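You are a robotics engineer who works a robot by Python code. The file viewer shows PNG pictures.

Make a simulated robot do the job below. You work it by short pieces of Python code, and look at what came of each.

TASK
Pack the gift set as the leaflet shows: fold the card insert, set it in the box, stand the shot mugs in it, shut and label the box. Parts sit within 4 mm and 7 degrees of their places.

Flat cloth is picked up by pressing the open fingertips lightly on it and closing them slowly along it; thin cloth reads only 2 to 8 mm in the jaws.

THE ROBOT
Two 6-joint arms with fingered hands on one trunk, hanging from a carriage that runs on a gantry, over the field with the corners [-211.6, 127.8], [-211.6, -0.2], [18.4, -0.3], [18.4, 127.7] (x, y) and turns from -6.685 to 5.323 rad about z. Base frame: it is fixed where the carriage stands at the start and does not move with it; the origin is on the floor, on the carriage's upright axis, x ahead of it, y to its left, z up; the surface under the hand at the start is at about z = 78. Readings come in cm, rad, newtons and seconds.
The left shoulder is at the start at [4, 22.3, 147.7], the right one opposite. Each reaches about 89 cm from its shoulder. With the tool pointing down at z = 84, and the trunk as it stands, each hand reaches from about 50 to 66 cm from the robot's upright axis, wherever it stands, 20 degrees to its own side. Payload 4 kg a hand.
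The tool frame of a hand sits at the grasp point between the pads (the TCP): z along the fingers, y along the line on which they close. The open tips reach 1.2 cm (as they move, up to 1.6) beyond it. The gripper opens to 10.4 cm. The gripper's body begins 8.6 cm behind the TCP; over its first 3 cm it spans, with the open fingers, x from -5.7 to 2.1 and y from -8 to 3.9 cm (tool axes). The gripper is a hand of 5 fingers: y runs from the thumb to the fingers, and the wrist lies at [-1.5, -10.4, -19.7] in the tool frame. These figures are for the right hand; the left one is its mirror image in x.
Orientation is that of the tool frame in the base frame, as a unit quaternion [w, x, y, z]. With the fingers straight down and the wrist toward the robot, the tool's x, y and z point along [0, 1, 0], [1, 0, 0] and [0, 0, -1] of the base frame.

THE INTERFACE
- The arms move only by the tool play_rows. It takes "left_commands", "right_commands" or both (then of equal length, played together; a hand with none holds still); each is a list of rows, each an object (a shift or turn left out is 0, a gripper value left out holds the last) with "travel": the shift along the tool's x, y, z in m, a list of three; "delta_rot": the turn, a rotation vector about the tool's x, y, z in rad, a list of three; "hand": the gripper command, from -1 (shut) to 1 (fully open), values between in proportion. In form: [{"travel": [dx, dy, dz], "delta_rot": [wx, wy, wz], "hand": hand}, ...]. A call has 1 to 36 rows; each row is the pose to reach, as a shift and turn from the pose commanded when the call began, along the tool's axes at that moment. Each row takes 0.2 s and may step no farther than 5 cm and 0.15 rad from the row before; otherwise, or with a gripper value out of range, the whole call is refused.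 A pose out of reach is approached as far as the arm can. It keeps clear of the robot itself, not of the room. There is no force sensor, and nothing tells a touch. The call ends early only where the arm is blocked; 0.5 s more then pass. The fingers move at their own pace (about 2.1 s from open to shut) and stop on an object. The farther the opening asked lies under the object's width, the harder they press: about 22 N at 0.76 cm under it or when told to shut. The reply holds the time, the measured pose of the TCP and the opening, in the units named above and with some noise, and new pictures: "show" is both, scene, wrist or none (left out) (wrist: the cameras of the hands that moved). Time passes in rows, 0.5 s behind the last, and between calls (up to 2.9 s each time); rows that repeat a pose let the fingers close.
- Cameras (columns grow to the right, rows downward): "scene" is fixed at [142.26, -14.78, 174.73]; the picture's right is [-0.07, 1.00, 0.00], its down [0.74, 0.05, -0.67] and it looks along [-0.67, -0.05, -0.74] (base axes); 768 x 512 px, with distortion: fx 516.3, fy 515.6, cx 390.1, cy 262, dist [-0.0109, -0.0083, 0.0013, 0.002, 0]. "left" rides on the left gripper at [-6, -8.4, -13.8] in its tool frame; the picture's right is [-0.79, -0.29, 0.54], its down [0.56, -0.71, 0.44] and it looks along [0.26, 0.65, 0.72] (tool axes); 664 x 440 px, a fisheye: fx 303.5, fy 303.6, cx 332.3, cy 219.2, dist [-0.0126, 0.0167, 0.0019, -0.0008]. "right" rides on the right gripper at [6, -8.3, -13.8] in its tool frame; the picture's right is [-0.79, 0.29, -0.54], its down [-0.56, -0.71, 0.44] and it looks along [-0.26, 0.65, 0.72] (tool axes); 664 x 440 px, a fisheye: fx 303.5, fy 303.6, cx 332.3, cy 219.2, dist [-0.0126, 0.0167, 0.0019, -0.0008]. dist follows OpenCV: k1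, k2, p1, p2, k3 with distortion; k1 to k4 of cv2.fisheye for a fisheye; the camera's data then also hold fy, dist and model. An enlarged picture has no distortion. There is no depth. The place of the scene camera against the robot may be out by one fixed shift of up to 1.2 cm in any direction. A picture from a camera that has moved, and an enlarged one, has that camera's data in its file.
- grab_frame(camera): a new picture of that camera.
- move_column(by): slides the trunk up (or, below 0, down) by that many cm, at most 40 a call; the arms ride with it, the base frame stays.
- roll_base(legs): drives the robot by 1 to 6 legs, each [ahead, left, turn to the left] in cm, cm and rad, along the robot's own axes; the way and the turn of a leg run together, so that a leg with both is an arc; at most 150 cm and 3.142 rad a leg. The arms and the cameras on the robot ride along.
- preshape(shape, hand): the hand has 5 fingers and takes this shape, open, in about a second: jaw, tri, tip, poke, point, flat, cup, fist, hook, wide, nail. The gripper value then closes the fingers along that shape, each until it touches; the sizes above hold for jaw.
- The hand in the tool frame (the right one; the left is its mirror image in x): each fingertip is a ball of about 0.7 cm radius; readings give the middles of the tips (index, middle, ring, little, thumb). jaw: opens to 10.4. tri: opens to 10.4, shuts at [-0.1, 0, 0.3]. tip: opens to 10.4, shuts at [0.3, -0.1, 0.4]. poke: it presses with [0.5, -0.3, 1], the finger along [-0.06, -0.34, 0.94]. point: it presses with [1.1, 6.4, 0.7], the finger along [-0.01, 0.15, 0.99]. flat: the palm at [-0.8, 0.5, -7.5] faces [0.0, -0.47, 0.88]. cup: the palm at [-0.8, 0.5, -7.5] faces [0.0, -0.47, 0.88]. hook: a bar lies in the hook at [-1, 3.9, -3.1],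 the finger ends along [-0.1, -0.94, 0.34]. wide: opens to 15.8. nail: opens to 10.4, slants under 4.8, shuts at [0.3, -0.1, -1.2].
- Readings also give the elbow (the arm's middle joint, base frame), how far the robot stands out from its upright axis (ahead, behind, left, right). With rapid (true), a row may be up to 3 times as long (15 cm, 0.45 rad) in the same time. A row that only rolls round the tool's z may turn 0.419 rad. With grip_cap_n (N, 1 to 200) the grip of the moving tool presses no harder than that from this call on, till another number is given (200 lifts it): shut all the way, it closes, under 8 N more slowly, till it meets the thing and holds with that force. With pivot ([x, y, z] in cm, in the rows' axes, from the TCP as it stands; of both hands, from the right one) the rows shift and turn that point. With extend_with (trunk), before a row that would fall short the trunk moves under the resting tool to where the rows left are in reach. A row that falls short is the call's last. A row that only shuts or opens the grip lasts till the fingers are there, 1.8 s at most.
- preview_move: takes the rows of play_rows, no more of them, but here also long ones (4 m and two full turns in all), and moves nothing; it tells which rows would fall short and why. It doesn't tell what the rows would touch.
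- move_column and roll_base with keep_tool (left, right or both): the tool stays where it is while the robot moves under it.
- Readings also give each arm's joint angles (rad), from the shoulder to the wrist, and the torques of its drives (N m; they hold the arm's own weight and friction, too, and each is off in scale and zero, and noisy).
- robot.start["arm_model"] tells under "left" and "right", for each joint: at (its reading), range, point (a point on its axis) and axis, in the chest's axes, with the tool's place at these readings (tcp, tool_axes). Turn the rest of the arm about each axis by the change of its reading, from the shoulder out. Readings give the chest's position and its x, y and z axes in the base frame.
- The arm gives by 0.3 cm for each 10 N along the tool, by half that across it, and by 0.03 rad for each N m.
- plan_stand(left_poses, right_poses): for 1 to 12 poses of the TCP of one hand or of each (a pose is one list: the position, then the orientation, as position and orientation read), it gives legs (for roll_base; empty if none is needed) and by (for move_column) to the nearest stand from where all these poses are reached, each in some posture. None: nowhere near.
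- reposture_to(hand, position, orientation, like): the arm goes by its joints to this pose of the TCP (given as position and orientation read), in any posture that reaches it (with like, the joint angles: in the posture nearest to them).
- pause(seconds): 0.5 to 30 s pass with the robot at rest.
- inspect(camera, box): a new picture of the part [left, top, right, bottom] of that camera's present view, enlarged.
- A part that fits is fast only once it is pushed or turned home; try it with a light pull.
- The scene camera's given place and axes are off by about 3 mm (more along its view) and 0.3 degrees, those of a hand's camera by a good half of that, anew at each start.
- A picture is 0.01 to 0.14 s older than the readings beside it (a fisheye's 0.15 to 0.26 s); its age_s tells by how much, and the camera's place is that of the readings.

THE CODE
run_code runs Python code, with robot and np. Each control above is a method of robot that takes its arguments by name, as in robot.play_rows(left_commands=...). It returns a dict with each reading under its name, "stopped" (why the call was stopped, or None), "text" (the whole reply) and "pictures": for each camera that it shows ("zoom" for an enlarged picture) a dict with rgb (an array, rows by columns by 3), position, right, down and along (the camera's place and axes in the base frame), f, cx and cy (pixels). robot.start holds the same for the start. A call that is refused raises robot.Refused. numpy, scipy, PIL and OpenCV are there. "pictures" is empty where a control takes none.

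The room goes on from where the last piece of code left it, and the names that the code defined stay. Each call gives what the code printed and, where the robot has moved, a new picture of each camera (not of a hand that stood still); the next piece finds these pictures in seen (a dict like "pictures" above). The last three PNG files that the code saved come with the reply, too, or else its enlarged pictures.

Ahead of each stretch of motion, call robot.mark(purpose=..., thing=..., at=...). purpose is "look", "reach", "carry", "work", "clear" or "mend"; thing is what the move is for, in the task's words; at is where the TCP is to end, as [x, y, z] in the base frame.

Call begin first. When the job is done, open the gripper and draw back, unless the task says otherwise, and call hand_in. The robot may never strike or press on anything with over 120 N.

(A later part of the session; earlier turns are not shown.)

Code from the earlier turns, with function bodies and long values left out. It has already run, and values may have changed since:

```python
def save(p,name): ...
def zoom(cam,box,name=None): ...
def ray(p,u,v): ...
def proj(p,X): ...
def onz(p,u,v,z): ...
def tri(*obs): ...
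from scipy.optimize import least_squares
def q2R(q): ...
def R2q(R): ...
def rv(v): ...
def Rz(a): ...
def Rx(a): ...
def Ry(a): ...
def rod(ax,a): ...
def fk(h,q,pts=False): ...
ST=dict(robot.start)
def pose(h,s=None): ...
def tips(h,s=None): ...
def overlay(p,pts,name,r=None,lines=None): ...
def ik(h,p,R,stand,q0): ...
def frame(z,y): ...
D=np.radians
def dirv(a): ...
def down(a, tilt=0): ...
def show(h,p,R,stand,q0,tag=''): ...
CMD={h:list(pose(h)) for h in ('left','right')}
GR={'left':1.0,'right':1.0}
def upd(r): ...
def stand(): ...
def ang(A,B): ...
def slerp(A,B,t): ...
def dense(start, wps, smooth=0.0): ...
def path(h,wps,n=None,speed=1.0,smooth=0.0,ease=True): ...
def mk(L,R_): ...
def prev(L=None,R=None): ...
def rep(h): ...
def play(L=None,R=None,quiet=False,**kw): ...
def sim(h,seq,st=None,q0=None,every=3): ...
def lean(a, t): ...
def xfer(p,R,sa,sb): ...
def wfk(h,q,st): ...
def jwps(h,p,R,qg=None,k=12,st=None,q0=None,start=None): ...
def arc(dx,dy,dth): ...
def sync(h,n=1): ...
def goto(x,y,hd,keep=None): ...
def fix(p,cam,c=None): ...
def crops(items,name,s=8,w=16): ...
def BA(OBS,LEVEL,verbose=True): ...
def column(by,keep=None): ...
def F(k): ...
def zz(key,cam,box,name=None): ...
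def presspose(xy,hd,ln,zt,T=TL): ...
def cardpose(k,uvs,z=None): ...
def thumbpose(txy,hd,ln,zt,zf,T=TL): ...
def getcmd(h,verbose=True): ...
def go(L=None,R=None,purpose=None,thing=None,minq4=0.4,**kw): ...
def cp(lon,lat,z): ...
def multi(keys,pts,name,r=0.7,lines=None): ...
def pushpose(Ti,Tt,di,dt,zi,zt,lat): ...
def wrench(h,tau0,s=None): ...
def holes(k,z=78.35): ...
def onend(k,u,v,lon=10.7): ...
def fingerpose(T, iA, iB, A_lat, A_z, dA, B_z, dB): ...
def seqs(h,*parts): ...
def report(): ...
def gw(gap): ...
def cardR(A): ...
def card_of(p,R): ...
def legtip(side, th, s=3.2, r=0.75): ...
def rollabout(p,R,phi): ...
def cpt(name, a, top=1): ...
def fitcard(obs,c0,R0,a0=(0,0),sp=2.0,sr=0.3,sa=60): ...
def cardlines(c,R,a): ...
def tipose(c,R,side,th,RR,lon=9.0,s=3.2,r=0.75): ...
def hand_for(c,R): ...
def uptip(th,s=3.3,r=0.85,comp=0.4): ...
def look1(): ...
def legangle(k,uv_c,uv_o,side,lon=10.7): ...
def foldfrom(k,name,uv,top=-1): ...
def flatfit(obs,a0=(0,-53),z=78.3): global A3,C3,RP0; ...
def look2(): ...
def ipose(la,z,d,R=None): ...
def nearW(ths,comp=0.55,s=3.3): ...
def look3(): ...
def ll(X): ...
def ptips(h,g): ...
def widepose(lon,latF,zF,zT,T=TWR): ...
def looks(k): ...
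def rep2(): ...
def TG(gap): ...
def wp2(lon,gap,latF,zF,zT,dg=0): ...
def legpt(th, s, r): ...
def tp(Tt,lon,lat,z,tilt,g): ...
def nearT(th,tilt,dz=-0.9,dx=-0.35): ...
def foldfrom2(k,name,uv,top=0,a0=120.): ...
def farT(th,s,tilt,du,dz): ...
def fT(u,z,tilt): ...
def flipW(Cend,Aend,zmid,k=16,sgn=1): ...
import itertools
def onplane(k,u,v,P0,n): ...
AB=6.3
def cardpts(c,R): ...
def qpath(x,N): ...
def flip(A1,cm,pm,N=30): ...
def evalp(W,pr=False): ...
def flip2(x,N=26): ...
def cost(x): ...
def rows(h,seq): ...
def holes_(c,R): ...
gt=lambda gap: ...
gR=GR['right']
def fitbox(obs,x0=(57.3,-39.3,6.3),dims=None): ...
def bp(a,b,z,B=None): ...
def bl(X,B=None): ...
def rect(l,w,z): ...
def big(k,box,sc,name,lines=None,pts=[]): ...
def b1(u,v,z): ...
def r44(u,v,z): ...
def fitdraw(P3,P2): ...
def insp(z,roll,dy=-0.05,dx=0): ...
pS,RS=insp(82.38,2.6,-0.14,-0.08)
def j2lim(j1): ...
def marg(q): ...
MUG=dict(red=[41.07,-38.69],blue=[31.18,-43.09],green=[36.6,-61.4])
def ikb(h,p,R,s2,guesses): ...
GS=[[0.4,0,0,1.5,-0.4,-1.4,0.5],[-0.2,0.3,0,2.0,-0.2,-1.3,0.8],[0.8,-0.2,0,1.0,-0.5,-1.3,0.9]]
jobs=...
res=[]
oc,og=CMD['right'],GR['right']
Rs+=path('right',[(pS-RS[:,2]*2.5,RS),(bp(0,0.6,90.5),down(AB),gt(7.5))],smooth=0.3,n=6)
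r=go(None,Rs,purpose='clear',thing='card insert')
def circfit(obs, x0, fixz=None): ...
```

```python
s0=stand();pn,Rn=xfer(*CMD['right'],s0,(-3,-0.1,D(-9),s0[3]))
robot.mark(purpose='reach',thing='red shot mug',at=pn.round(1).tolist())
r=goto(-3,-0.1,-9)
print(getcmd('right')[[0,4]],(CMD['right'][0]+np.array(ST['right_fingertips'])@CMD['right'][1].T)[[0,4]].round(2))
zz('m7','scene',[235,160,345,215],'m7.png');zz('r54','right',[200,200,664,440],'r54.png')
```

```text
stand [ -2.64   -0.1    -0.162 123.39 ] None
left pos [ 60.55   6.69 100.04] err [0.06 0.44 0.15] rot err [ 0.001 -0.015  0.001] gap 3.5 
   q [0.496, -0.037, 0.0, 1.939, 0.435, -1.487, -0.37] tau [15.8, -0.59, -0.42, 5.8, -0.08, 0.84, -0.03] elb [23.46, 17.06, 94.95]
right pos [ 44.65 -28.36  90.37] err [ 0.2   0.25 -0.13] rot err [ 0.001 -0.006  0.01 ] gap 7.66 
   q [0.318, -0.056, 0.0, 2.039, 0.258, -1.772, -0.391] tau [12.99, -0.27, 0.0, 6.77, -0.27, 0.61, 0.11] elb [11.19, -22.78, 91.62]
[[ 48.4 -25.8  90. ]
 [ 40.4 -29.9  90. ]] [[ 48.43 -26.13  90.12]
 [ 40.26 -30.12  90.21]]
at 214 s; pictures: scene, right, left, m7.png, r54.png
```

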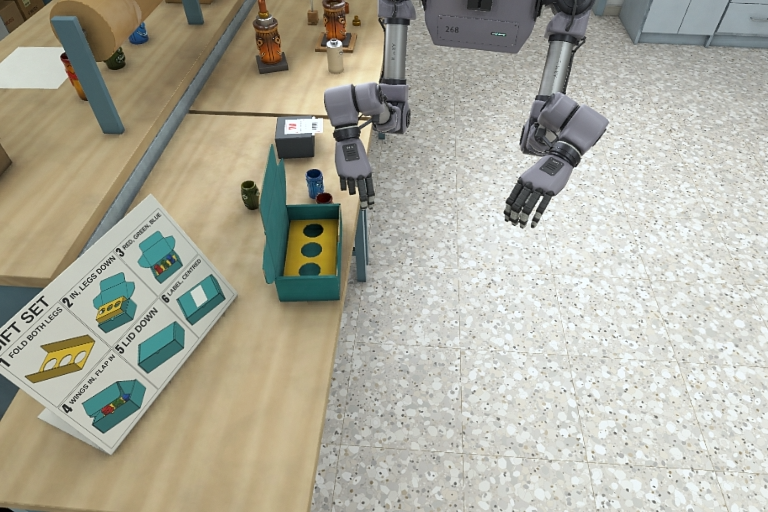

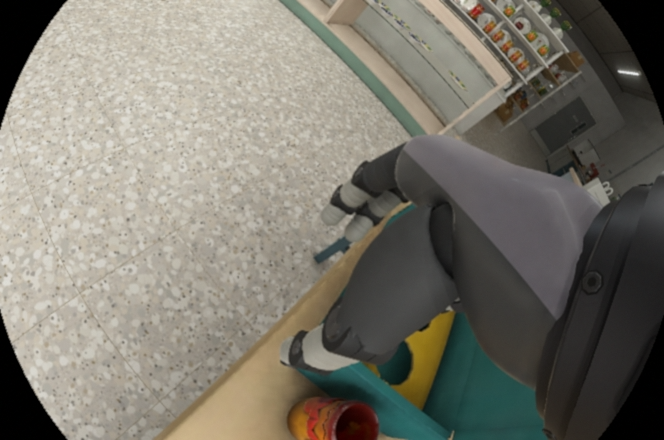

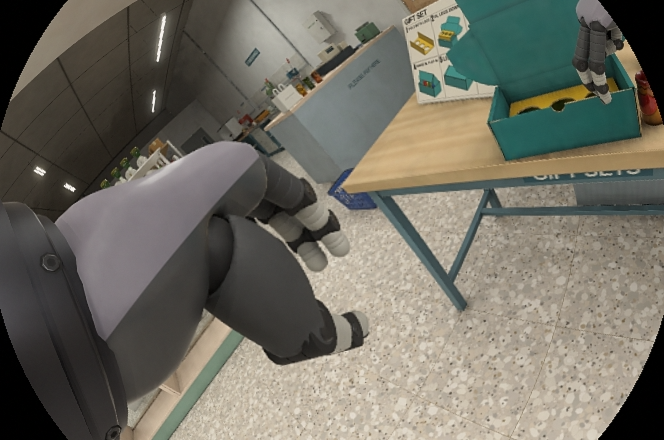

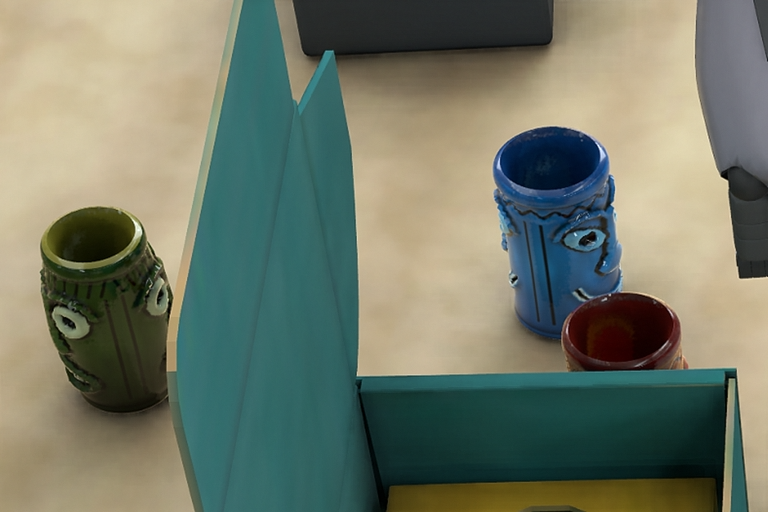

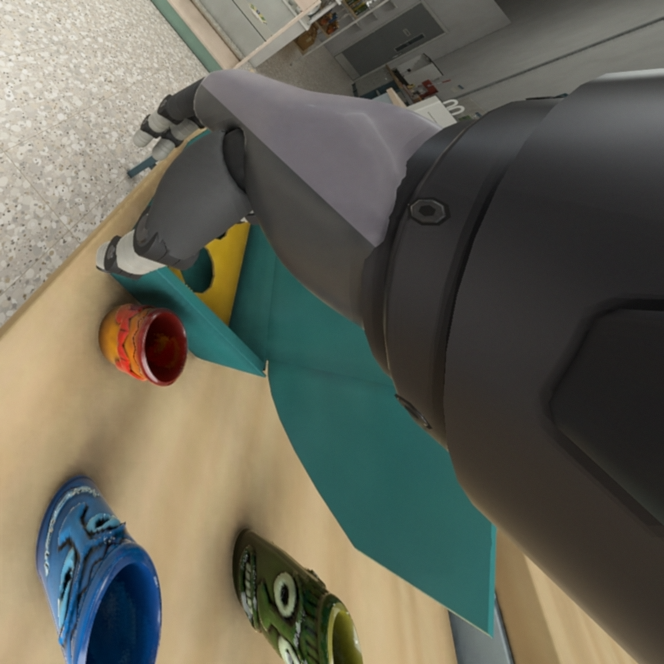

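```python
def resync(h):
    T=getcmd(h);Tl=np.array(ST[h+'_fingertips']);p,R=CMD[h]
    A=Tl-Tl.mean(0);Bm=T-T.mean(0)
    pm,Rm=pose(h);Rn=slerp(R,Rm,0.5)
    CMD[h]=[T.mean(0)-Rn@Tl.mean(0),Rn];print(h,'shift',(CMD[h][0]-p).round(2),'vs meas',(pm-CMD[h][0]).round(2))
resync('right');resync('left')
zz('r55','right',[280,370,400,440],'r55.png');zz('l55','left',[610,55,664,135],'l55.png')
print(bl(onz(F('r54'),267,377,86.45)))
```

```text
right shift [ 0.08  0.28 -0.19] vs meas [ 0.11 -0.02  0.06]
left shift [-0.03  0.46  0.13] vs meas [ 0.1  -0.02  0.02]
[-12.2095976   -7.65741502  86.45      ]
at 214 s; pictures: scene, r55.png, l55.png
```

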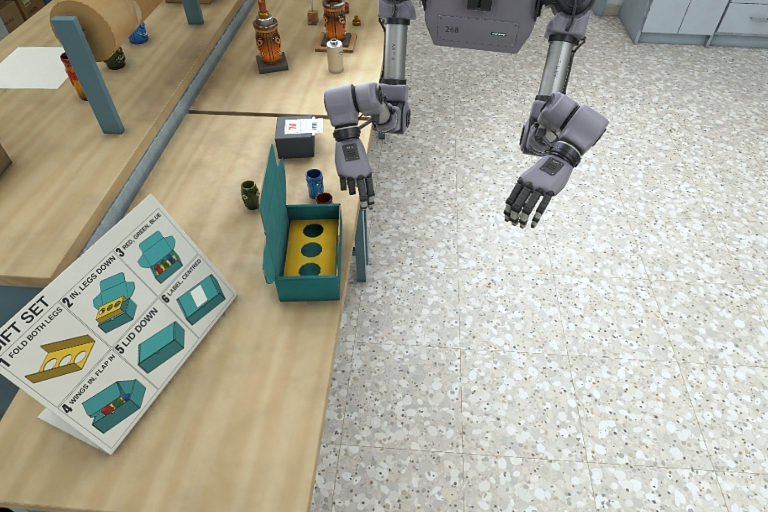

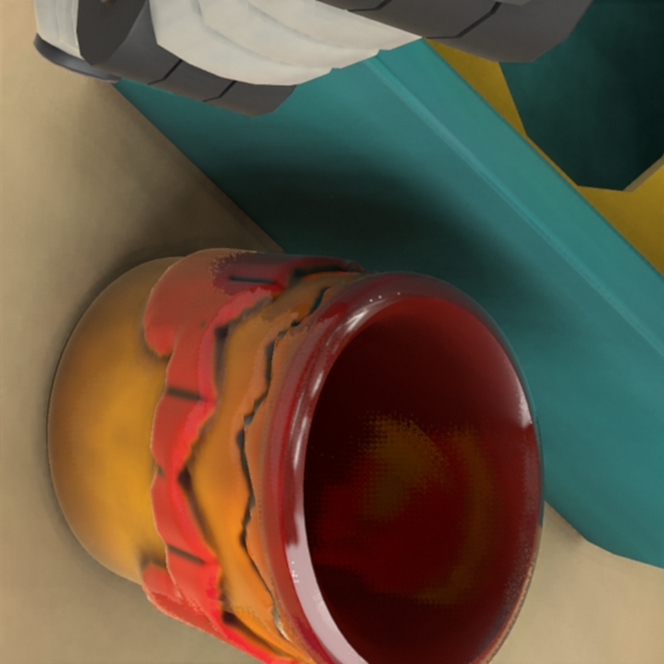

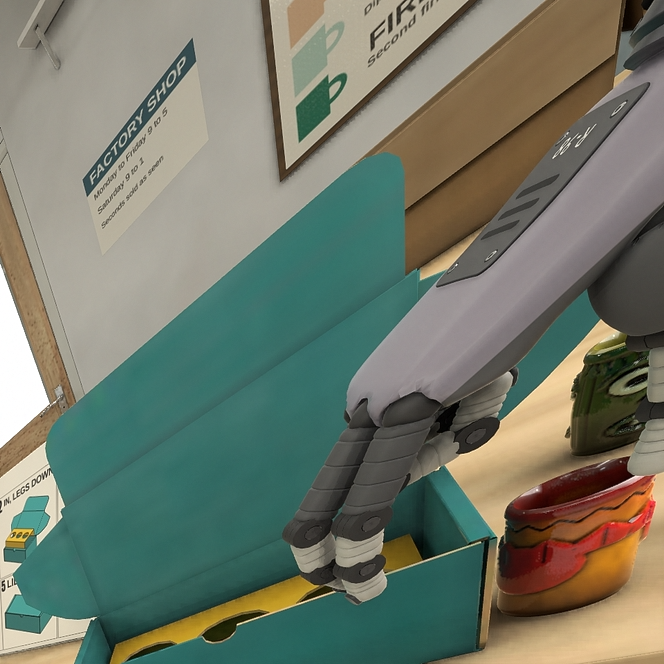

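```python
red=circfit([('m7',u,v) for u,v in[(620,292),(660,301),(681,330),(668,363),(562,340),(580,303),(580,366)]]+[('r55',u,v) for u,v in[(400,272),(470,295),(525,385),(543,480),(528,590),(497,655),(285,440),(305,345),(345,290),(290,600)]],(41,-38.7,85.3,2.2))
base=circfit([('r55',u,v) for u,v in[(48,430),(62,350),(110,283),(60,500),(100,560)]],(41,-38.7,78.4,2.1),78.4)
HD=-76;pM=np.array([red[0],red[1],84.0])
Rs=path('right',[(np.array([42,-36,90.5]),down(-45),gt(7.2)),(pM+[0,0,4.5],down(HD),gt(6.8))],smooth=0.5)
q=sim('right',Rs,every=4);show('right',pM,down(HD),stand(),q)
print([bl(pM+down(HD)@t).round(1).tolist() for t in[[1,4.1,0.4],[-1,4.1,0.4],[0,-4.1,0.3],[2.4,3,-6]]])
print(robot.preview_move(**mk(None,Rs+[(pM,down(HD),0)]))['text'])
```

```text
[ 41.34 -38.79  85.62   2.28] box [-15.58   2.41] 0.39
[ 41.34 -38.93  78.4    2.16] box [-15.59   2.27] 0.03
   3 [ 43.7 -30.8  90.4] e0.0 [ 0.28 -0.12  2.07 -0.02 -1.7  -0.17] elb [ 10. -21.  91.] wr [ 33. -32. 110.]
   7 [ 42.7 -34.   90.5] e0.0 [ 0.27 -0.18  2.03 -0.36 -1.65  0.17] elb [ 10. -19.  92.] wr [ 33. -30. 110.]
   11 [ 41.8 -36.9  89.8] e0.0 [ 0.29 -0.19  1.91 -0.64 -1.67  0.57] elb [ 11. -18.  92.] wr [ 35. -29. 110.]
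   15 [ 41.3 -38.8  88.5] e0.0 [ 0.33 -0.17  1.77 -0.77 -1.75  0.92] elb [ 12. -19.  92.] wr [ 37. -29. 108.]
right rows 16 worst 0.01 jump 0.11
 right err 0.00 q [ 0.27 -0.16  1.7  -0.75 -1.65  1.  ] elb [ 10. -19.  91.] wr [ 37. -29. 104.]
[[-14.0, -1.5, 83.6], [-16.0, -1.8, 83.6], [-16.1, 6.5, 83.7], [-12.8, -0.2, 90.0]]
every row is in reach
right fingertips at the last pose, as now bent (base frame): [[43.5, -42.9, 83.6], [41.5, -43.3, 83.6], [38.7, -38.8, 89.6], [37.1, -39.0, 90.2], [40.3, -34.4, 83.7]]
at 214 s; pictures: scene
```

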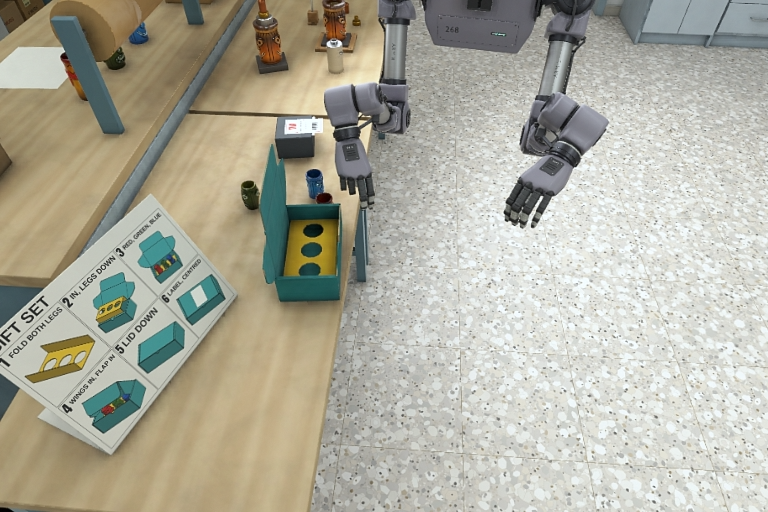

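```python
pM=np.array([41.3,-38.85,84.25])
Rs=path('right',[(np.array([42,-36,90.5]),down(-45),gt(7.2)),(pM+[0,0,4.4],down(HD),gt(6.8))],smooth=0.5)
r=go(None,Rs,purpose='reach',thing='red shot mug')
if r is not None:
    print(ST['right_fingertips'])
    zz('m8','scene',[235,160,345,215],'m8.png');zz('r56','right',[230,200,400,400],'r56.png')
```

```text
right pos [ 41.28 -38.89  88.66] err [-0.02 -0.04  0.01] rot err [ 0.004 -0.001  0.002] gap 6.85 
   q [0.333, -0.162, 0.0, 1.772, -0.761, -1.754, 0.915] tau [13.91, -1.65, 0.09, 7.04, -1.23, 0.36, 0.08] elb [12.36, -19.32, 92.42]
[[0.91, 4.06, 0.38], [-1.04, 4.1, 0.38], [-2.67, -0.66, -5.49], [-4.23, -1.02, -6.19], [-0.02, -4.2, 0.34]]
at 218 s; pictures: scene, right, m8.png, r56.png
```

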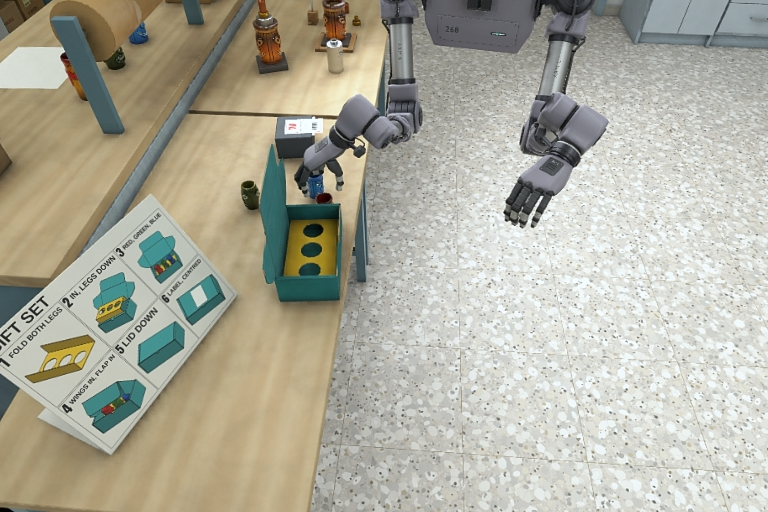

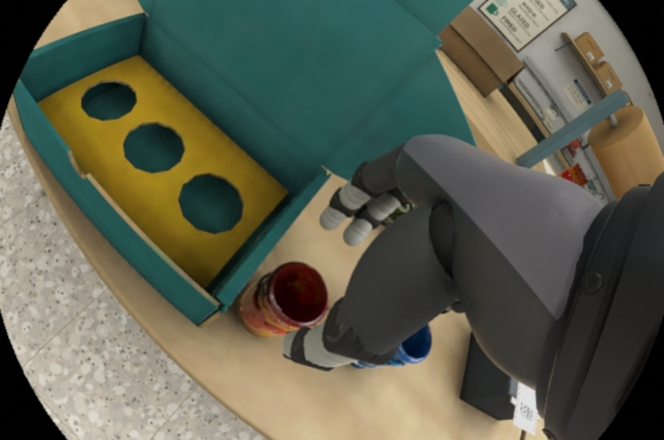

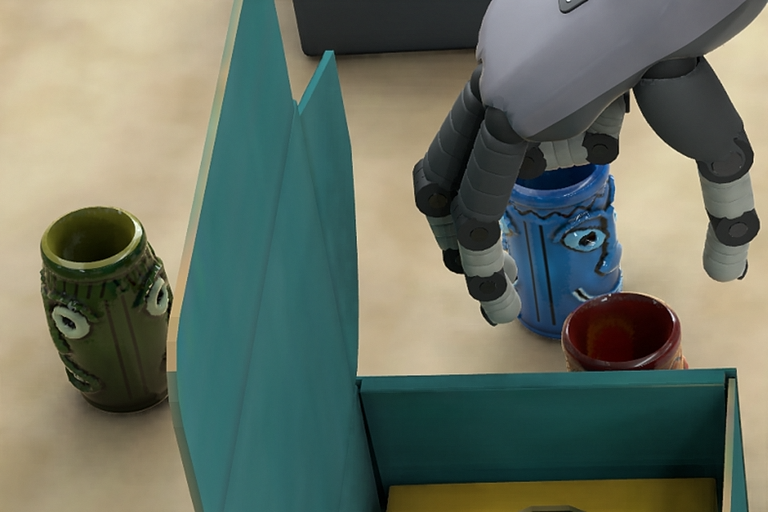

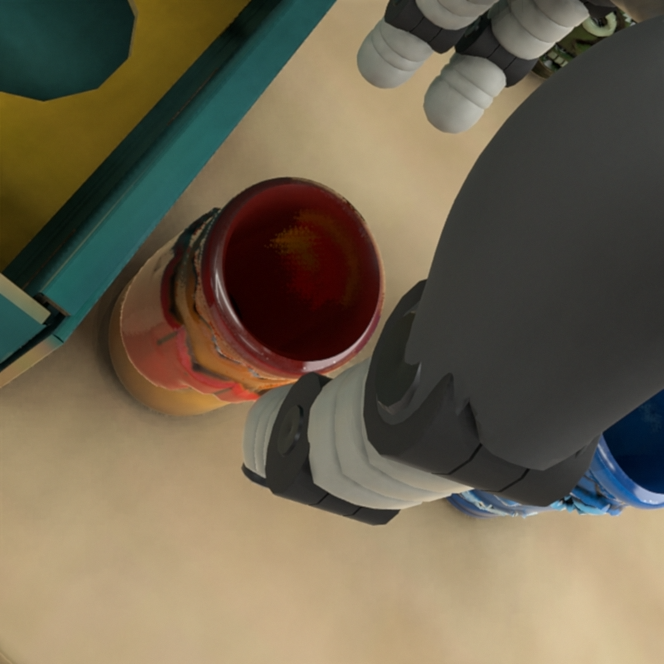

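```python
o56=[('r56',u,v) for u,v in[(290,177),(335,190),(370,230),(384,285),(372,335),(340,366),(300,376),(250,358),(215,315),(202,262),(215,218),(248,188)]]
red=circfit(o56+[('r55',u,v) for u,v in[(400,272),(470,295),(525,385),(543,480),(528,590),(497,655),(285,440),(305,345),(345,290),(290,600)]],(41,-38.7,85.3,2.2))
circfit(o56,(41,-38.7,85.3,2.2),85.5);circfit([('r56',u,v) for u,v in[(108,335),(113,365),(135,398),(170,414),(205,413),(116,300)]],(41,-38.7,78.4,2.1),78.4)
zz('r57','right',[0,20,340,330],'r57.png')
big('r57',(0,0,664,664),1.4,'o2.png',[rect(24.8,14.12,86.6),rect(23.16,13.6,86.6),rect(21.4,12.16,82.5)]+[[bp(l+2.63*np.cos(t),2.63*np.sin(t),82.5) for t in np.linspace(0,2*np.pi,25)] for l in(-6.81,0,6.81)]);
```

```text
[ 41.31 -38.58  85.83   2.22] box [-15.59   2.62] 0.24
[ 41.27 -38.61  85.3    2.25] box [-15.63   2.6 ] 0.05
[ 41.21 -38.7   78.4    2.23] box [-15.69   2.51] 0.02
at 218 s; pictures: r57.png, o2.png
```

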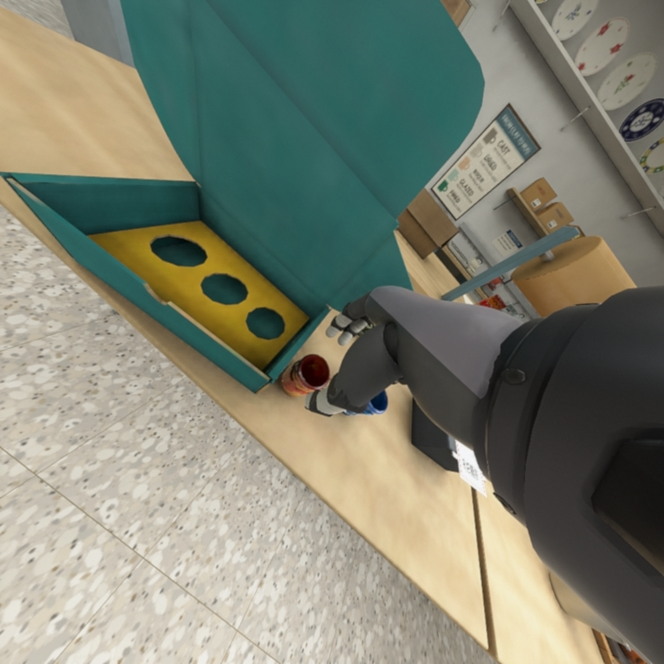

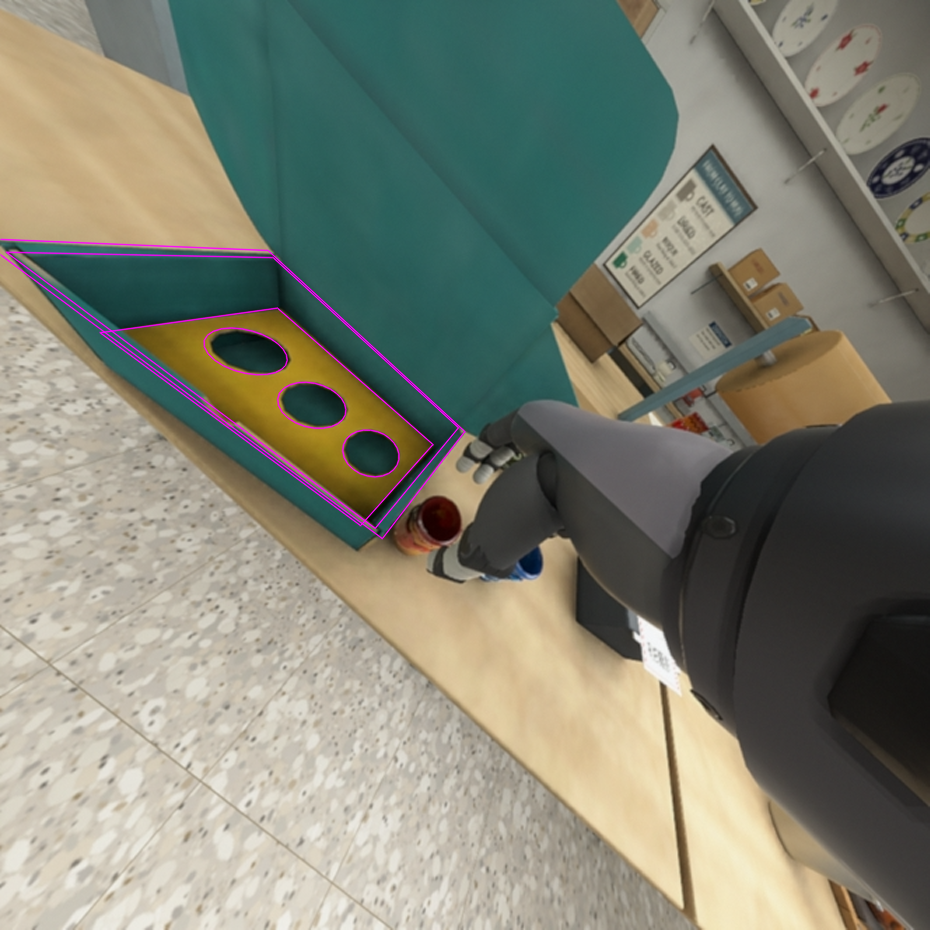

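```python
pM=np.array([41.25,-38.62,84.25]);RM=down(HD)
Rs=path('right',[(pM+[0,0,2],RM,gt(6.4)),(pM,RM,gt(6.2))],n=5)
Rs+=[(pM,RM,gt(5.2)),(pM,RM,gt(3.5)),(pM,RM,gt(3.5)),(pM,RM,gt(3.5))]
r=go(None,Rs,purpose='reach',thing='red shot mug',grip_cap_n=14)
if r is not None:
    print(ST['right_fingertips'])
    zz('m9','scene',[235,160,345,215],'m9.png');zz('r58','right',[230,170,400,370],'r58.png')
```

```text
right pos [ 41.18 -38.63  84.21] err [-0.07 -0.01 -0.04] rot err [0.004 0.    0.004] gap 3.96 
   q [0.267, -0.161, 0.0, 1.707, -0.747, -1.653, 0.995] tau [13.06, -1.9, 0.07, 7.33, -1.32, 0.3, 0.07] elb [10.39, -19.04, 91.25]
[[0.84, 2.73, 0.4], [-1.0, 2.8, 0.35], [-2.58, -0.71, -6.07], [-4.26, -1.01, -6.47], [-0.08, -2.7, 0.31]]
at 221 s; pictures: scene, right, m9.png, r58.png
```

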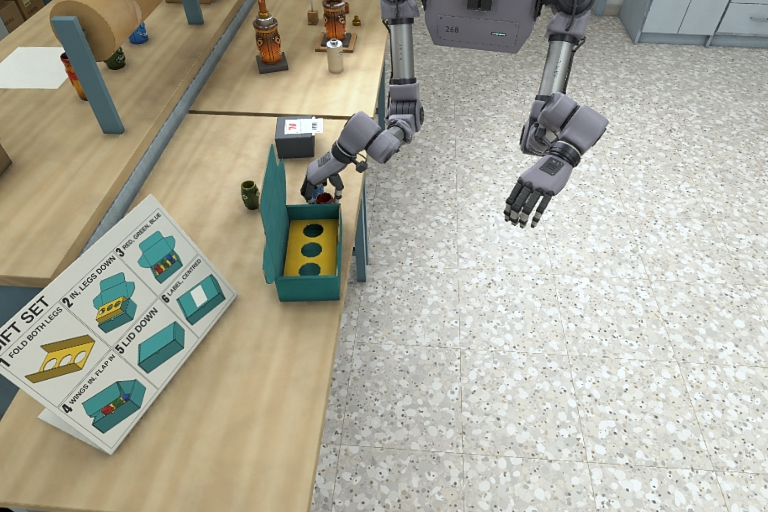

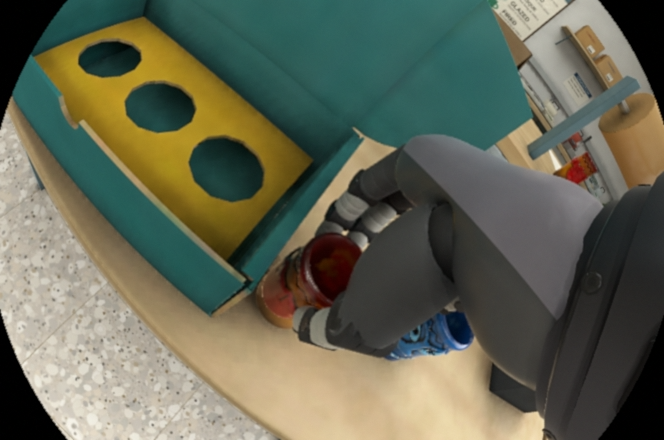

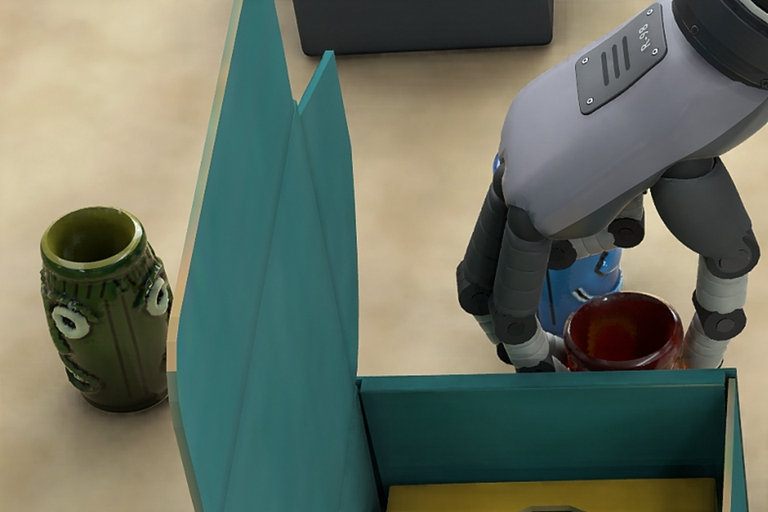

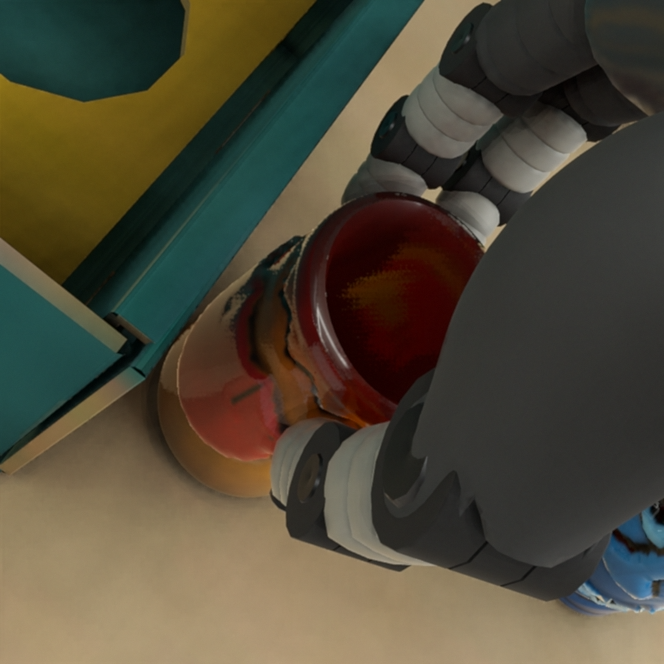

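```python
gM=GR['right']
def hp(l,z,hd,d=(0,0)): return (bp(l+d[0],d[1],z),down(hd))
Rs=path('right',[(pM+[-0.2,0,9.6],down(-70)),hp(-9,94.0,-60,(0,1.2)),hp(4.5,93.3,-50,(0,0.3)),hp(6.75,89.8,-50)],smooth=0.45)
q=sim('right',Rs,every=3)
for p,R,g in Rs: print(bl(p)[[0,2]].round(1),end='')
r=go(None,Rs,purpose='carry',thing='red shot mug')
if r is not None:
    print(ST['right_fingertips'])
    zz('s59','scene',[280,215,350,285],'s59.png');zz('r59','right',[200,190,370,380],'r59.png');zz('l59','left',[500,60,600,150],'l59.png')
```

```text
2 [ 41.1 -38.6  92. ] e0.0 [ 0.37 -0.18  1.85 -0.76 -1.8   0.78] elb [ 13. -19.  93.] wr [ 36. -29. 112.]
   5 [ 50.3 -39.2  93.9] e0.0 [ 0.57 -0.13  1.59 -0.6  -1.69  0.68] elb [ 19. -22.  96.] wr [ 44. -31. 114.]
   8 [ 61.5 -38.8  92.9] e0.0 [ 0.83 -0.11  1.08 -0.52 -1.43  0.73] elb [ 25. -23. 103.] wr [ 54. -32. 113.]
   10 [ 63.8 -38.8  89.8] e0.0 [ 0.88 -0.11  0.87 -0.53 -1.29  0.8 ] elb [ 26. -24. 104.] wr [ 56. -32. 110.]
right rows 11 worst 0.00 jump 0.19
[-15.7  85.5][-15.7  88.3][-15.8  92. ][-14.1  93.9][-10.4  94. ][-6.7 93.9][-2.9 93.7][ 0.9 93.5][ 4.4 92.9][ 6.1 90.9][ 6.8 89.8]right pos [ 63.74 -38.64  89.83] err [-0.06  0.21  0.03] rot err [0.005 0.004 0.006] gap 3.9 
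   q [0.883, -0.105, 0.0, 0.878, -0.518, -1.3, 0.794] tau [23.16, -0.74, 0.02, 8.38, -1.43, 0.59, 0.14] elb [25.96, -23.53, 104.16]
[[0.84, 2.73, 0.4], [-1.03, 2.73, 0.44], [-2.79, -0.35, -6.61], [-4.27, -0.69, -7.15], [-0.02, -2.82, 0.26]]
at 224 s; pictures: scene, right, s59.png, r59.png, l59.png
```

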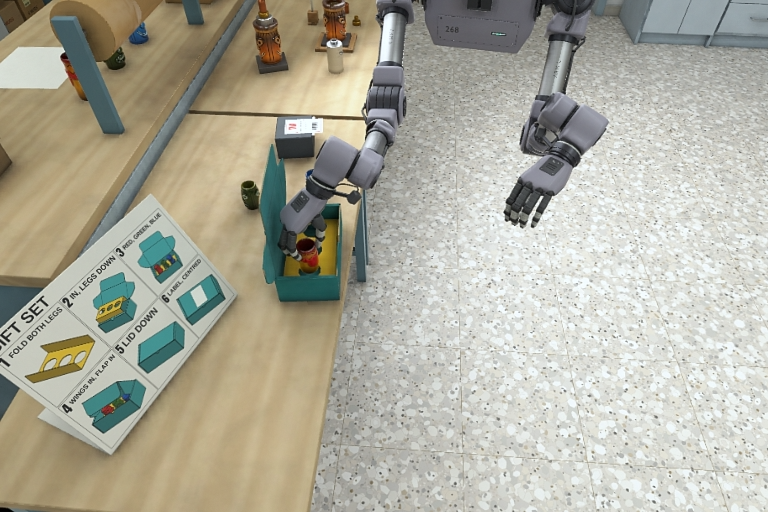

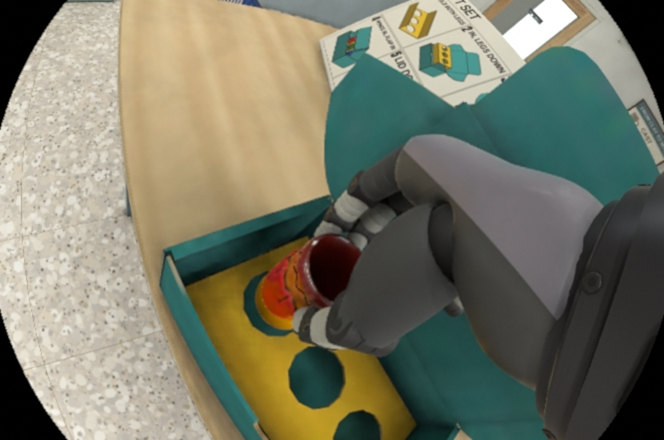

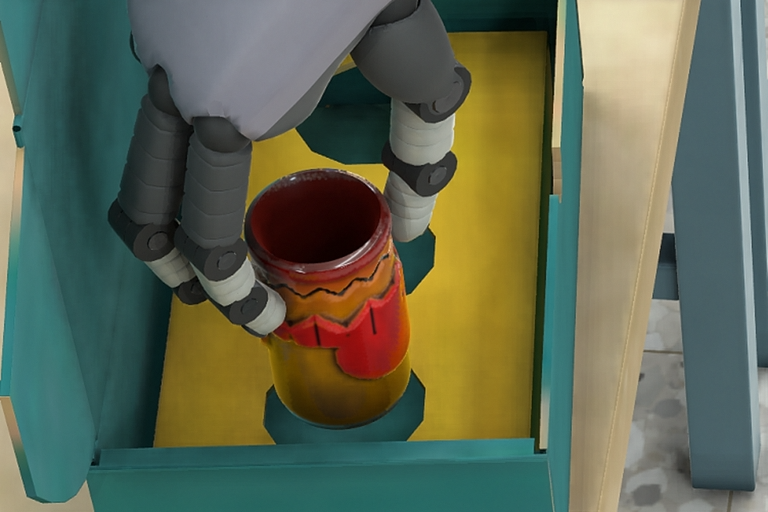

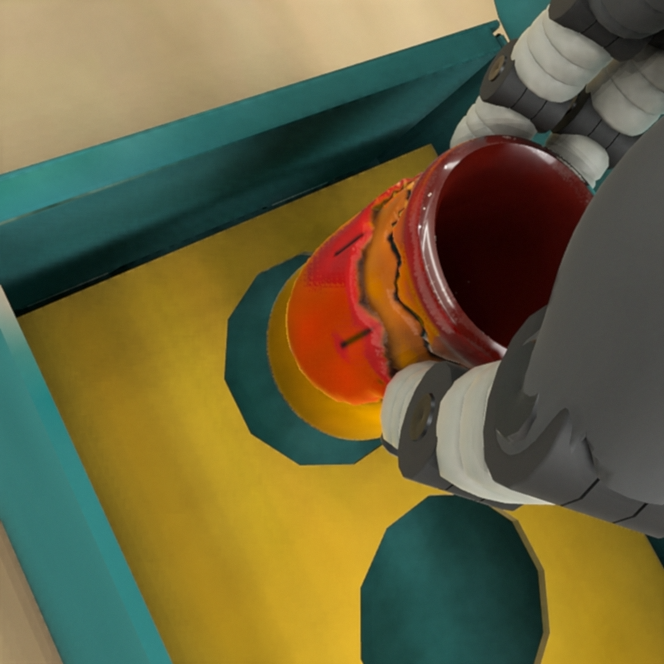

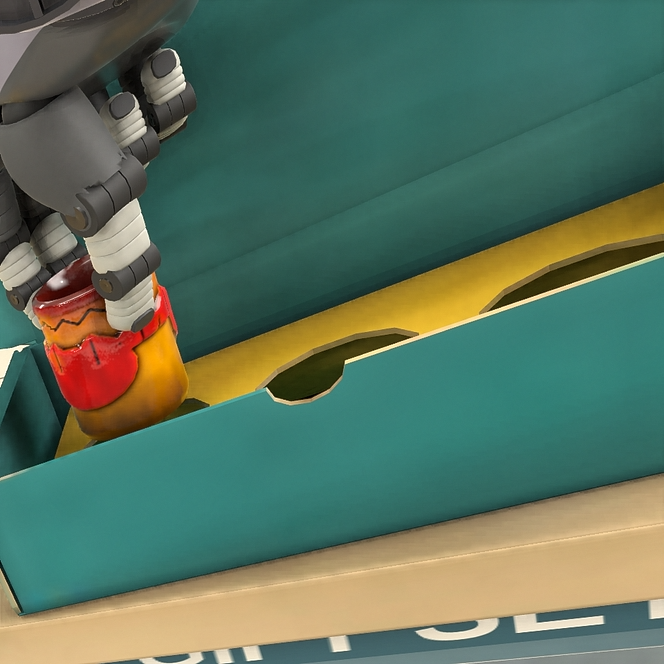

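```python
dz=pose('right')[0][2]-84.22
def cf(k,pts,z,r=None):
    X=np.array([onz(F(k),u,v,z)[:2] for u,v in pts])
    s=least_squares(lambda x:np.linalg.norm(X-x[:2],axis=1)-(x[2] if r is None else r),[*X.mean(0)+( (np.array(CMD['right'][0][:2])-X.mean(0))*0.5),2.3])
    b=bl([*s.x[:2],0])[:2];print(k,'z',round(z,1),'box',b.round(2),'xy',s.x[:2].round(2),'r',s.x[2].round(2),np.abs(s.fun).max().round(2));return b
cf('r59',[(306,254),(259,273),(228,320),(225,378),(251,433),(301,465),(352,463)],82.48,2.63)
cf('r59',[(283,289),(270,320),(269,365),(285,402),(315,427),(350,439),(378,438)],78.4+dz,2.2)
cf('r59',[(408,215),(420,178),(450,147),(500,135),(550,148),(585,180),(420,285),(455,335),(495,357)],85.5+dz,2.25)
cf('s59',[(272,380),(280,402),(305,421),(340,429),(375,422),(402,398),(411,370)],78.4+dz,2.2)
cf('s59',[(246,225),(262,190),(320,168),(370,182),(391,220),(375,260),(320,280),(265,262)],85.5+dz,2.25)
cf('s59',[(265,396),(264,425),(277,443),(412,369),(425,390),(423,421),(409,440)],82.48,2.63)
print(bl(pose('right')[0]))
```

```text
r59 z 82.5 box [ 6.77 -0.03] xy [ 63.82 -38.88] r 2.3 0.03
r59 z 84.0 box [ 6.68 -0.1 ] xy [ 63.74 -38.95] r 2.3 0.03
r59 z 91.1 box [ 6.84 -0.13] xy [ 63.9  -38.96] r 2.3 0.08
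s59 z 84.0 box [6.76 0.13] xy [ 63.79 -38.72] r 2.3 0.07
s59 z 91.1 box [6.76 0.21] xy [ 63.79 -38.64] r 2.3 0.17
s59 z 82.5 box [6.66 0.02] xy [ 63.71 -38.84] r 2.3 0.07
[ 6.71523361  0.21082226 89.83      ]
at 224 s; pictures: none, as the robot has not moved
```

```python
Rs=seqs('right',([hp(6.77,88.0,-50,(0,-0.03))],dict(n=4)),([hp(6.77,85.0,-50,(0,-0.03))],dict(n=4)),([hp(6.77,84.42,-50,(0,-0.03))],dict(n=2)))
r=go(None,Rs,purpose='carry',thing='red shot mug')
if r is not None:
    print(ST['right_fingertips'])
    zz('s60','scene',[280,215,350,285],'s60.png');zz('r60','right',[200,190,370,380],'r60.png')
```

```text
right pos [ 63.96 -38.84  84.53] err [0.14 0.03 0.11] rot err [0.004 0.001 0.006] gap 3.86 
   q [0.857, -0.098, 0.0, 0.745, -0.543, -1.159, 0.874] tau [20.18, -0.23, 0.05, 7.25, -1.01, 0.22, 0.05] elb [25.76, -23.8, 103.19]
[[0.84, 2.73, 0.4], [-1.03, 2.73, 0.44], [-2.79, -0.35, -6.61], [-4.27, -0.69, -7.15], [-0.01, -2.65, 0.32]]
at 226 s; pictures: scene, right, s60.png, r60.png
```

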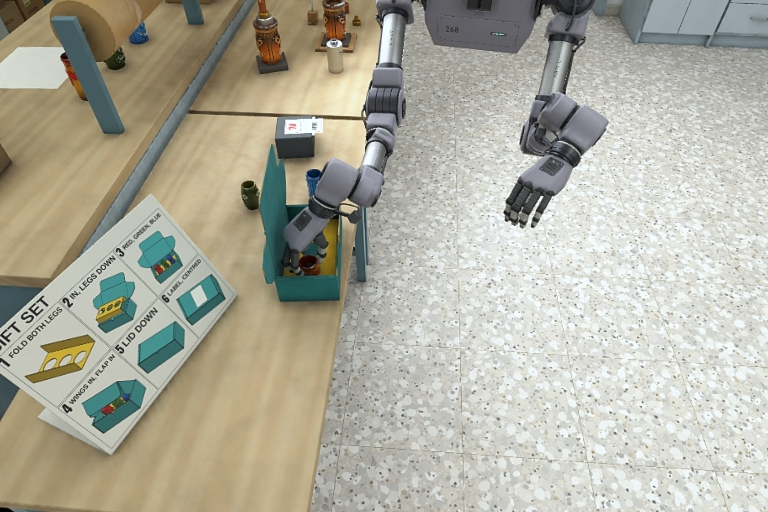

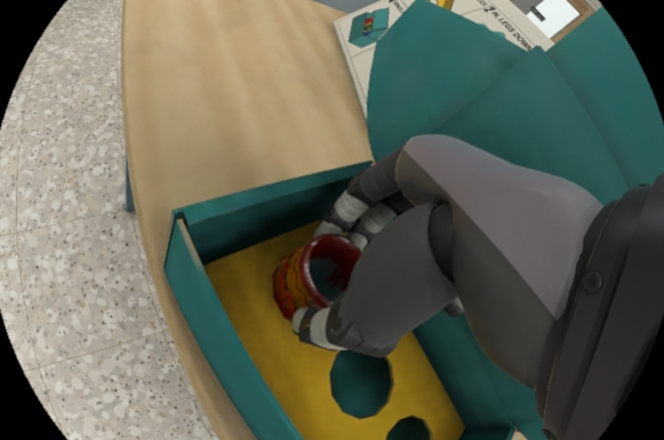

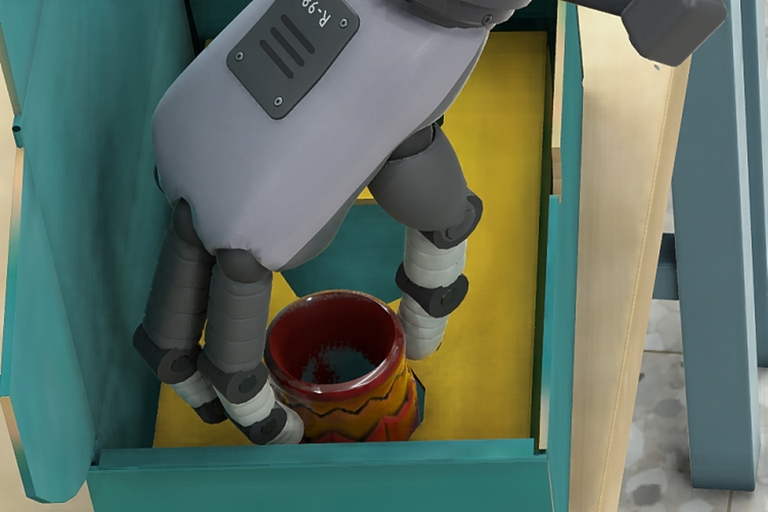

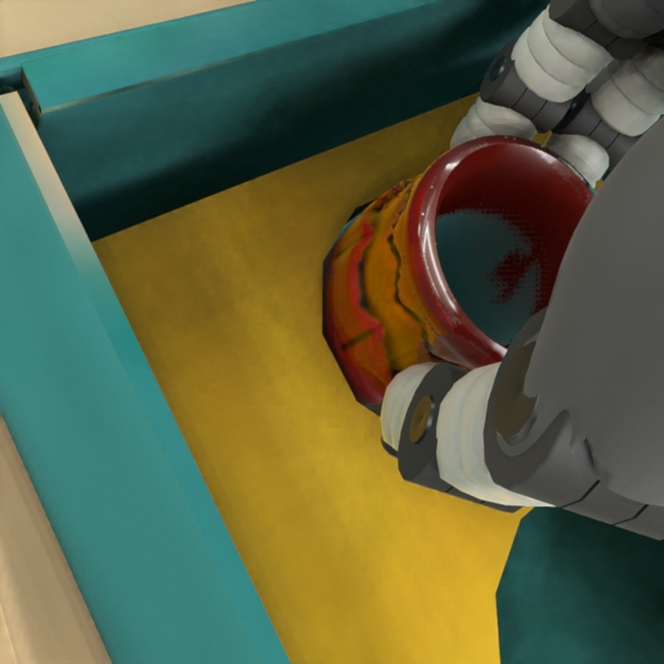

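```python
HAND=np.array([[1,4.2,0.4],[-1,4.2,0.4],[1.5,5.6,-3.5],[-1.5,5.6,-3.5],[2.2,3,-8],[-5.5,1,-7],[-5.5,-1,-5.5],[0,-4.3,0.3],[0.5,-6,-4],[2,-7,-9],[-4,-8,-13],[7,-9,-14.5],[6,-8.3,-13],[7,-11,-18],[-5,-9,-22],[2,-6,-18]])
def lidcloud():
    P=[bp(x,-6.95,z) for x in np.linspace(-11.2,11.2,16) for z in np.linspace(86.5,99.7,9)]+[bp(x,-6.95,z) for x in np.linspace(-10.5,10.5,14) for z in np.linspace(100,107,5)]
    for s_ in(-1,1): P+=[bp(s_*(11.2+o),-6.95,z) for o,z0,z1 in[(1.2,86.9,99),(2.3,87.4,98.5),(3.5,88.3,98),(4.8,89.4,97.6),(6,90.8,97.2),(7,92.2,96.8)] for z in np.linspace(z0,z1,7)]
    return np.array(P)
LID=lidcloud()
def clr(seq,extra=None,H=None):
    H=HAND if H is None else H;H=H if extra is None else np.vstack([H,extra])
    return [round(float(np.linalg.norm((p+H@R.T)[:,None]-LID,axis=2).min()),1) for p,R,g in seq]
p0,R0_=CMD['right'];pGm=np.array([37.26,-59.86,84.25])
Rs=[(p0,R0_,gt(4.8)),(p0,R0_,gt(5.7)),(p0,R0_,gt(5.7))]
GR['right']=gt(5.7)
Rs+=path('right',[hp(6.77,87.5,-50),hp(4,91,-50,(0,1.0)),hp(-14,91.5,-50,(0,2.0)),(np.array([30.5,-42,91]),down(-48,6),gt(6.5)),(np.array([30.0,-54,90.5]),down(-40,6)),(pGm+[0,0,4.6],down(-30),gt(6.6))],smooth=0.6)
GR['right']=gM
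q=sim('right',Rs,every=3);print(clr(Rs))
r=go(None,Rs,purpose='reach',thing='green shot mug')
if r is not None:
    zz('s61','scene',[280,215,350,285],'s61.png');zz('r61','right',[230,200,400,400],'r61.png');zz('m10','scene',[225,160,335,215],'m10.png')
```

```text
2 [ 63.8 -38.9  84.4] e0.0 [ 0.86 -0.1   0.74 -0.55 -1.16  0.88] elb [ 26. -24. 103.] wr [ 56. -32. 104.]
   5 [ 60.7 -38.3  90.5] e0.0 [ 0.78 -0.12  1.1  -0.53 -1.4   0.74] elb [ 24. -23. 101.] wr [ 53. -31. 110.]
   8 [ 49.8 -38.7  91.3] e0.0 [ 0.5  -0.12  1.64 -0.52 -1.61  0.57] elb [ 17. -22.  95.] wr [ 42. -32. 111.]
   11 [ 38.8 -40.   91.3] e0.0 [ 0.23 -0.06  2.07 -0.48 -1.71  0.49] elb [  8. -22.  91.] wr [ 30. -33. 111.]
   14 [ 30.4 -44.5  90.9] e0.0 [-0.09  0.29  2.35 -0.2  -1.67  0.68] elb [ -4. -33.  90.] wr [ 21. -37. 109.]
   17 [ 31.3 -55.   90.2] e0.7 [-0.44  1.22  2.19  0.33 -1.13  1.31] elb [-10. -54. 112.] wr [ 21. -48. 109.]
   20 [ 37.3 -59.9  88.8] e0.0 [ 0.03  0.89  1.86  0.55 -1.24  0.61] elb [ -3. -50. 102.] wr [ 27. -56. 109.]
right rows 21 worst 0.65 jump 0.47
[1.5, 1.5, 1.5, 1.6, 1.8, 2.5, 2.7, 3.0, 3.1, 3.4, 3.4, 3.1, 3.2, 4.9, 4.8, 5.2, 7.5, 8.3, 8.9, 9.2, 8.6]
MODEL right 17 e 0.65 [-0.44  1.22  0.    2.19  0.33 -1.13  1.31]
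at 226 s; pictures: none, as the robot has not moved
```

```python
Rs=[(p0,R0_,gt(4.8)),(p0,R0_,gt(5.7)),(p0,R0_,gt(5.7))]
GR['right']=gt(5.7)
Rs+=path('right',[hp(6.77,87.5,-50),hp(4,90.5,-50,(0,1.0)),hp(-14,90.5,-58,(0,1.5)),(np.array([33.3,-44,90]),down(-66),gt(6.5)),(np.array([33.3,-54,90]),down(-55)),(pGm+[0,0,4.6],down(-30),gt(6.6))],smooth=0.6,speed=0.9)
GR['right']=gM
q=sim('right',Rs,every=3);print(clr(Rs))
r=go(None,Rs,purpose='reach',thing='green shot mug')
if r is not None:
    zz('s61','scene',[280,215,350,285],'s61.png');zz('r61','right',[230,200,400,400],'r61.png');zz('m10','scene',[225,160,335,215],'m10.png')
```

```text
2 [ 63.8 -38.9  84.4] e0.0 [ 0.86 -0.1   0.74 -0.55 -1.16  0.88] elb [ 26. -24. 103.] wr [ 56. -32. 104.]
   5 [ 60.9 -38.3  90. ] e0.0 [ 0.78 -0.12  1.08 -0.53 -1.38  0.75] elb [ 24. -23. 101.] wr [ 53. -31. 110.]
   8 [ 50.8 -38.9  90.5] e0.0 [ 0.52 -0.12  1.56 -0.56 -1.59  0.67] elb [ 18. -22.  95.] wr [ 44. -31. 110.]
   11 [ 40.6 -40.6  90.4] e0.0 [ 0.3  -0.07  1.92 -0.56 -1.74  0.66] elb [ 11. -22.  92.] wr [ 34. -32. 110.]
   14 [ 33.3 -46.4  90. ] e0.0 [ 0.12  0.22  2.12 -0.31 -1.84  0.82] elb [  3. -31.  91.] wr [ 27. -38. 110.]
   17 [ 34.2 -55.3  89.8] e0.0 [-0.01  0.73  2.05  0.25 -1.56  0.95] elb [ -3. -46.  98.] wr [ 26. -48. 109.]
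   20 [ 36.9 -59.3  89. ] e0.0 [ 0.01  0.88  1.89  0.52 -1.27  0.67] elb [ -3. -49. 102.] wr [ 27. -55. 109.]
   21 [ 37.3 -59.9  88.8] e0.0 [ 0.03  0.89  1.86  0.55 -1.24  0.61] elb [ -3. -50. 102.] wr [ 27. -56. 109.]
right rows 22 worst 0.01 jump 0.22
[1.5, 1.5, 1.5, 1.7, 1.7, 2.4, 2.6, 2.7, 2.8, 2.8, 2.9, 2.0, 1.2, 1.5, 3.3, 4.4, 6.8, 8.1, 8.7, 8.5, 8.5, 8.6]
right pos [ 37.36 -59.91  88.81] err [ 0.1  -0.05 -0.04] rot err [-0.001  0.002  0.   ] gap 6.6 
   q [0.023, 0.895, 0.0, 1.857, 0.555, -1.236, 0.616] tau [8.85, 13.3, 0.1, 5.33, -1.26, 0.66, 0.15] elb [-3.01, -49.73, 102.22]
at 232 s; pictures: scene, right, s61.png, r61.png, m10.png
```

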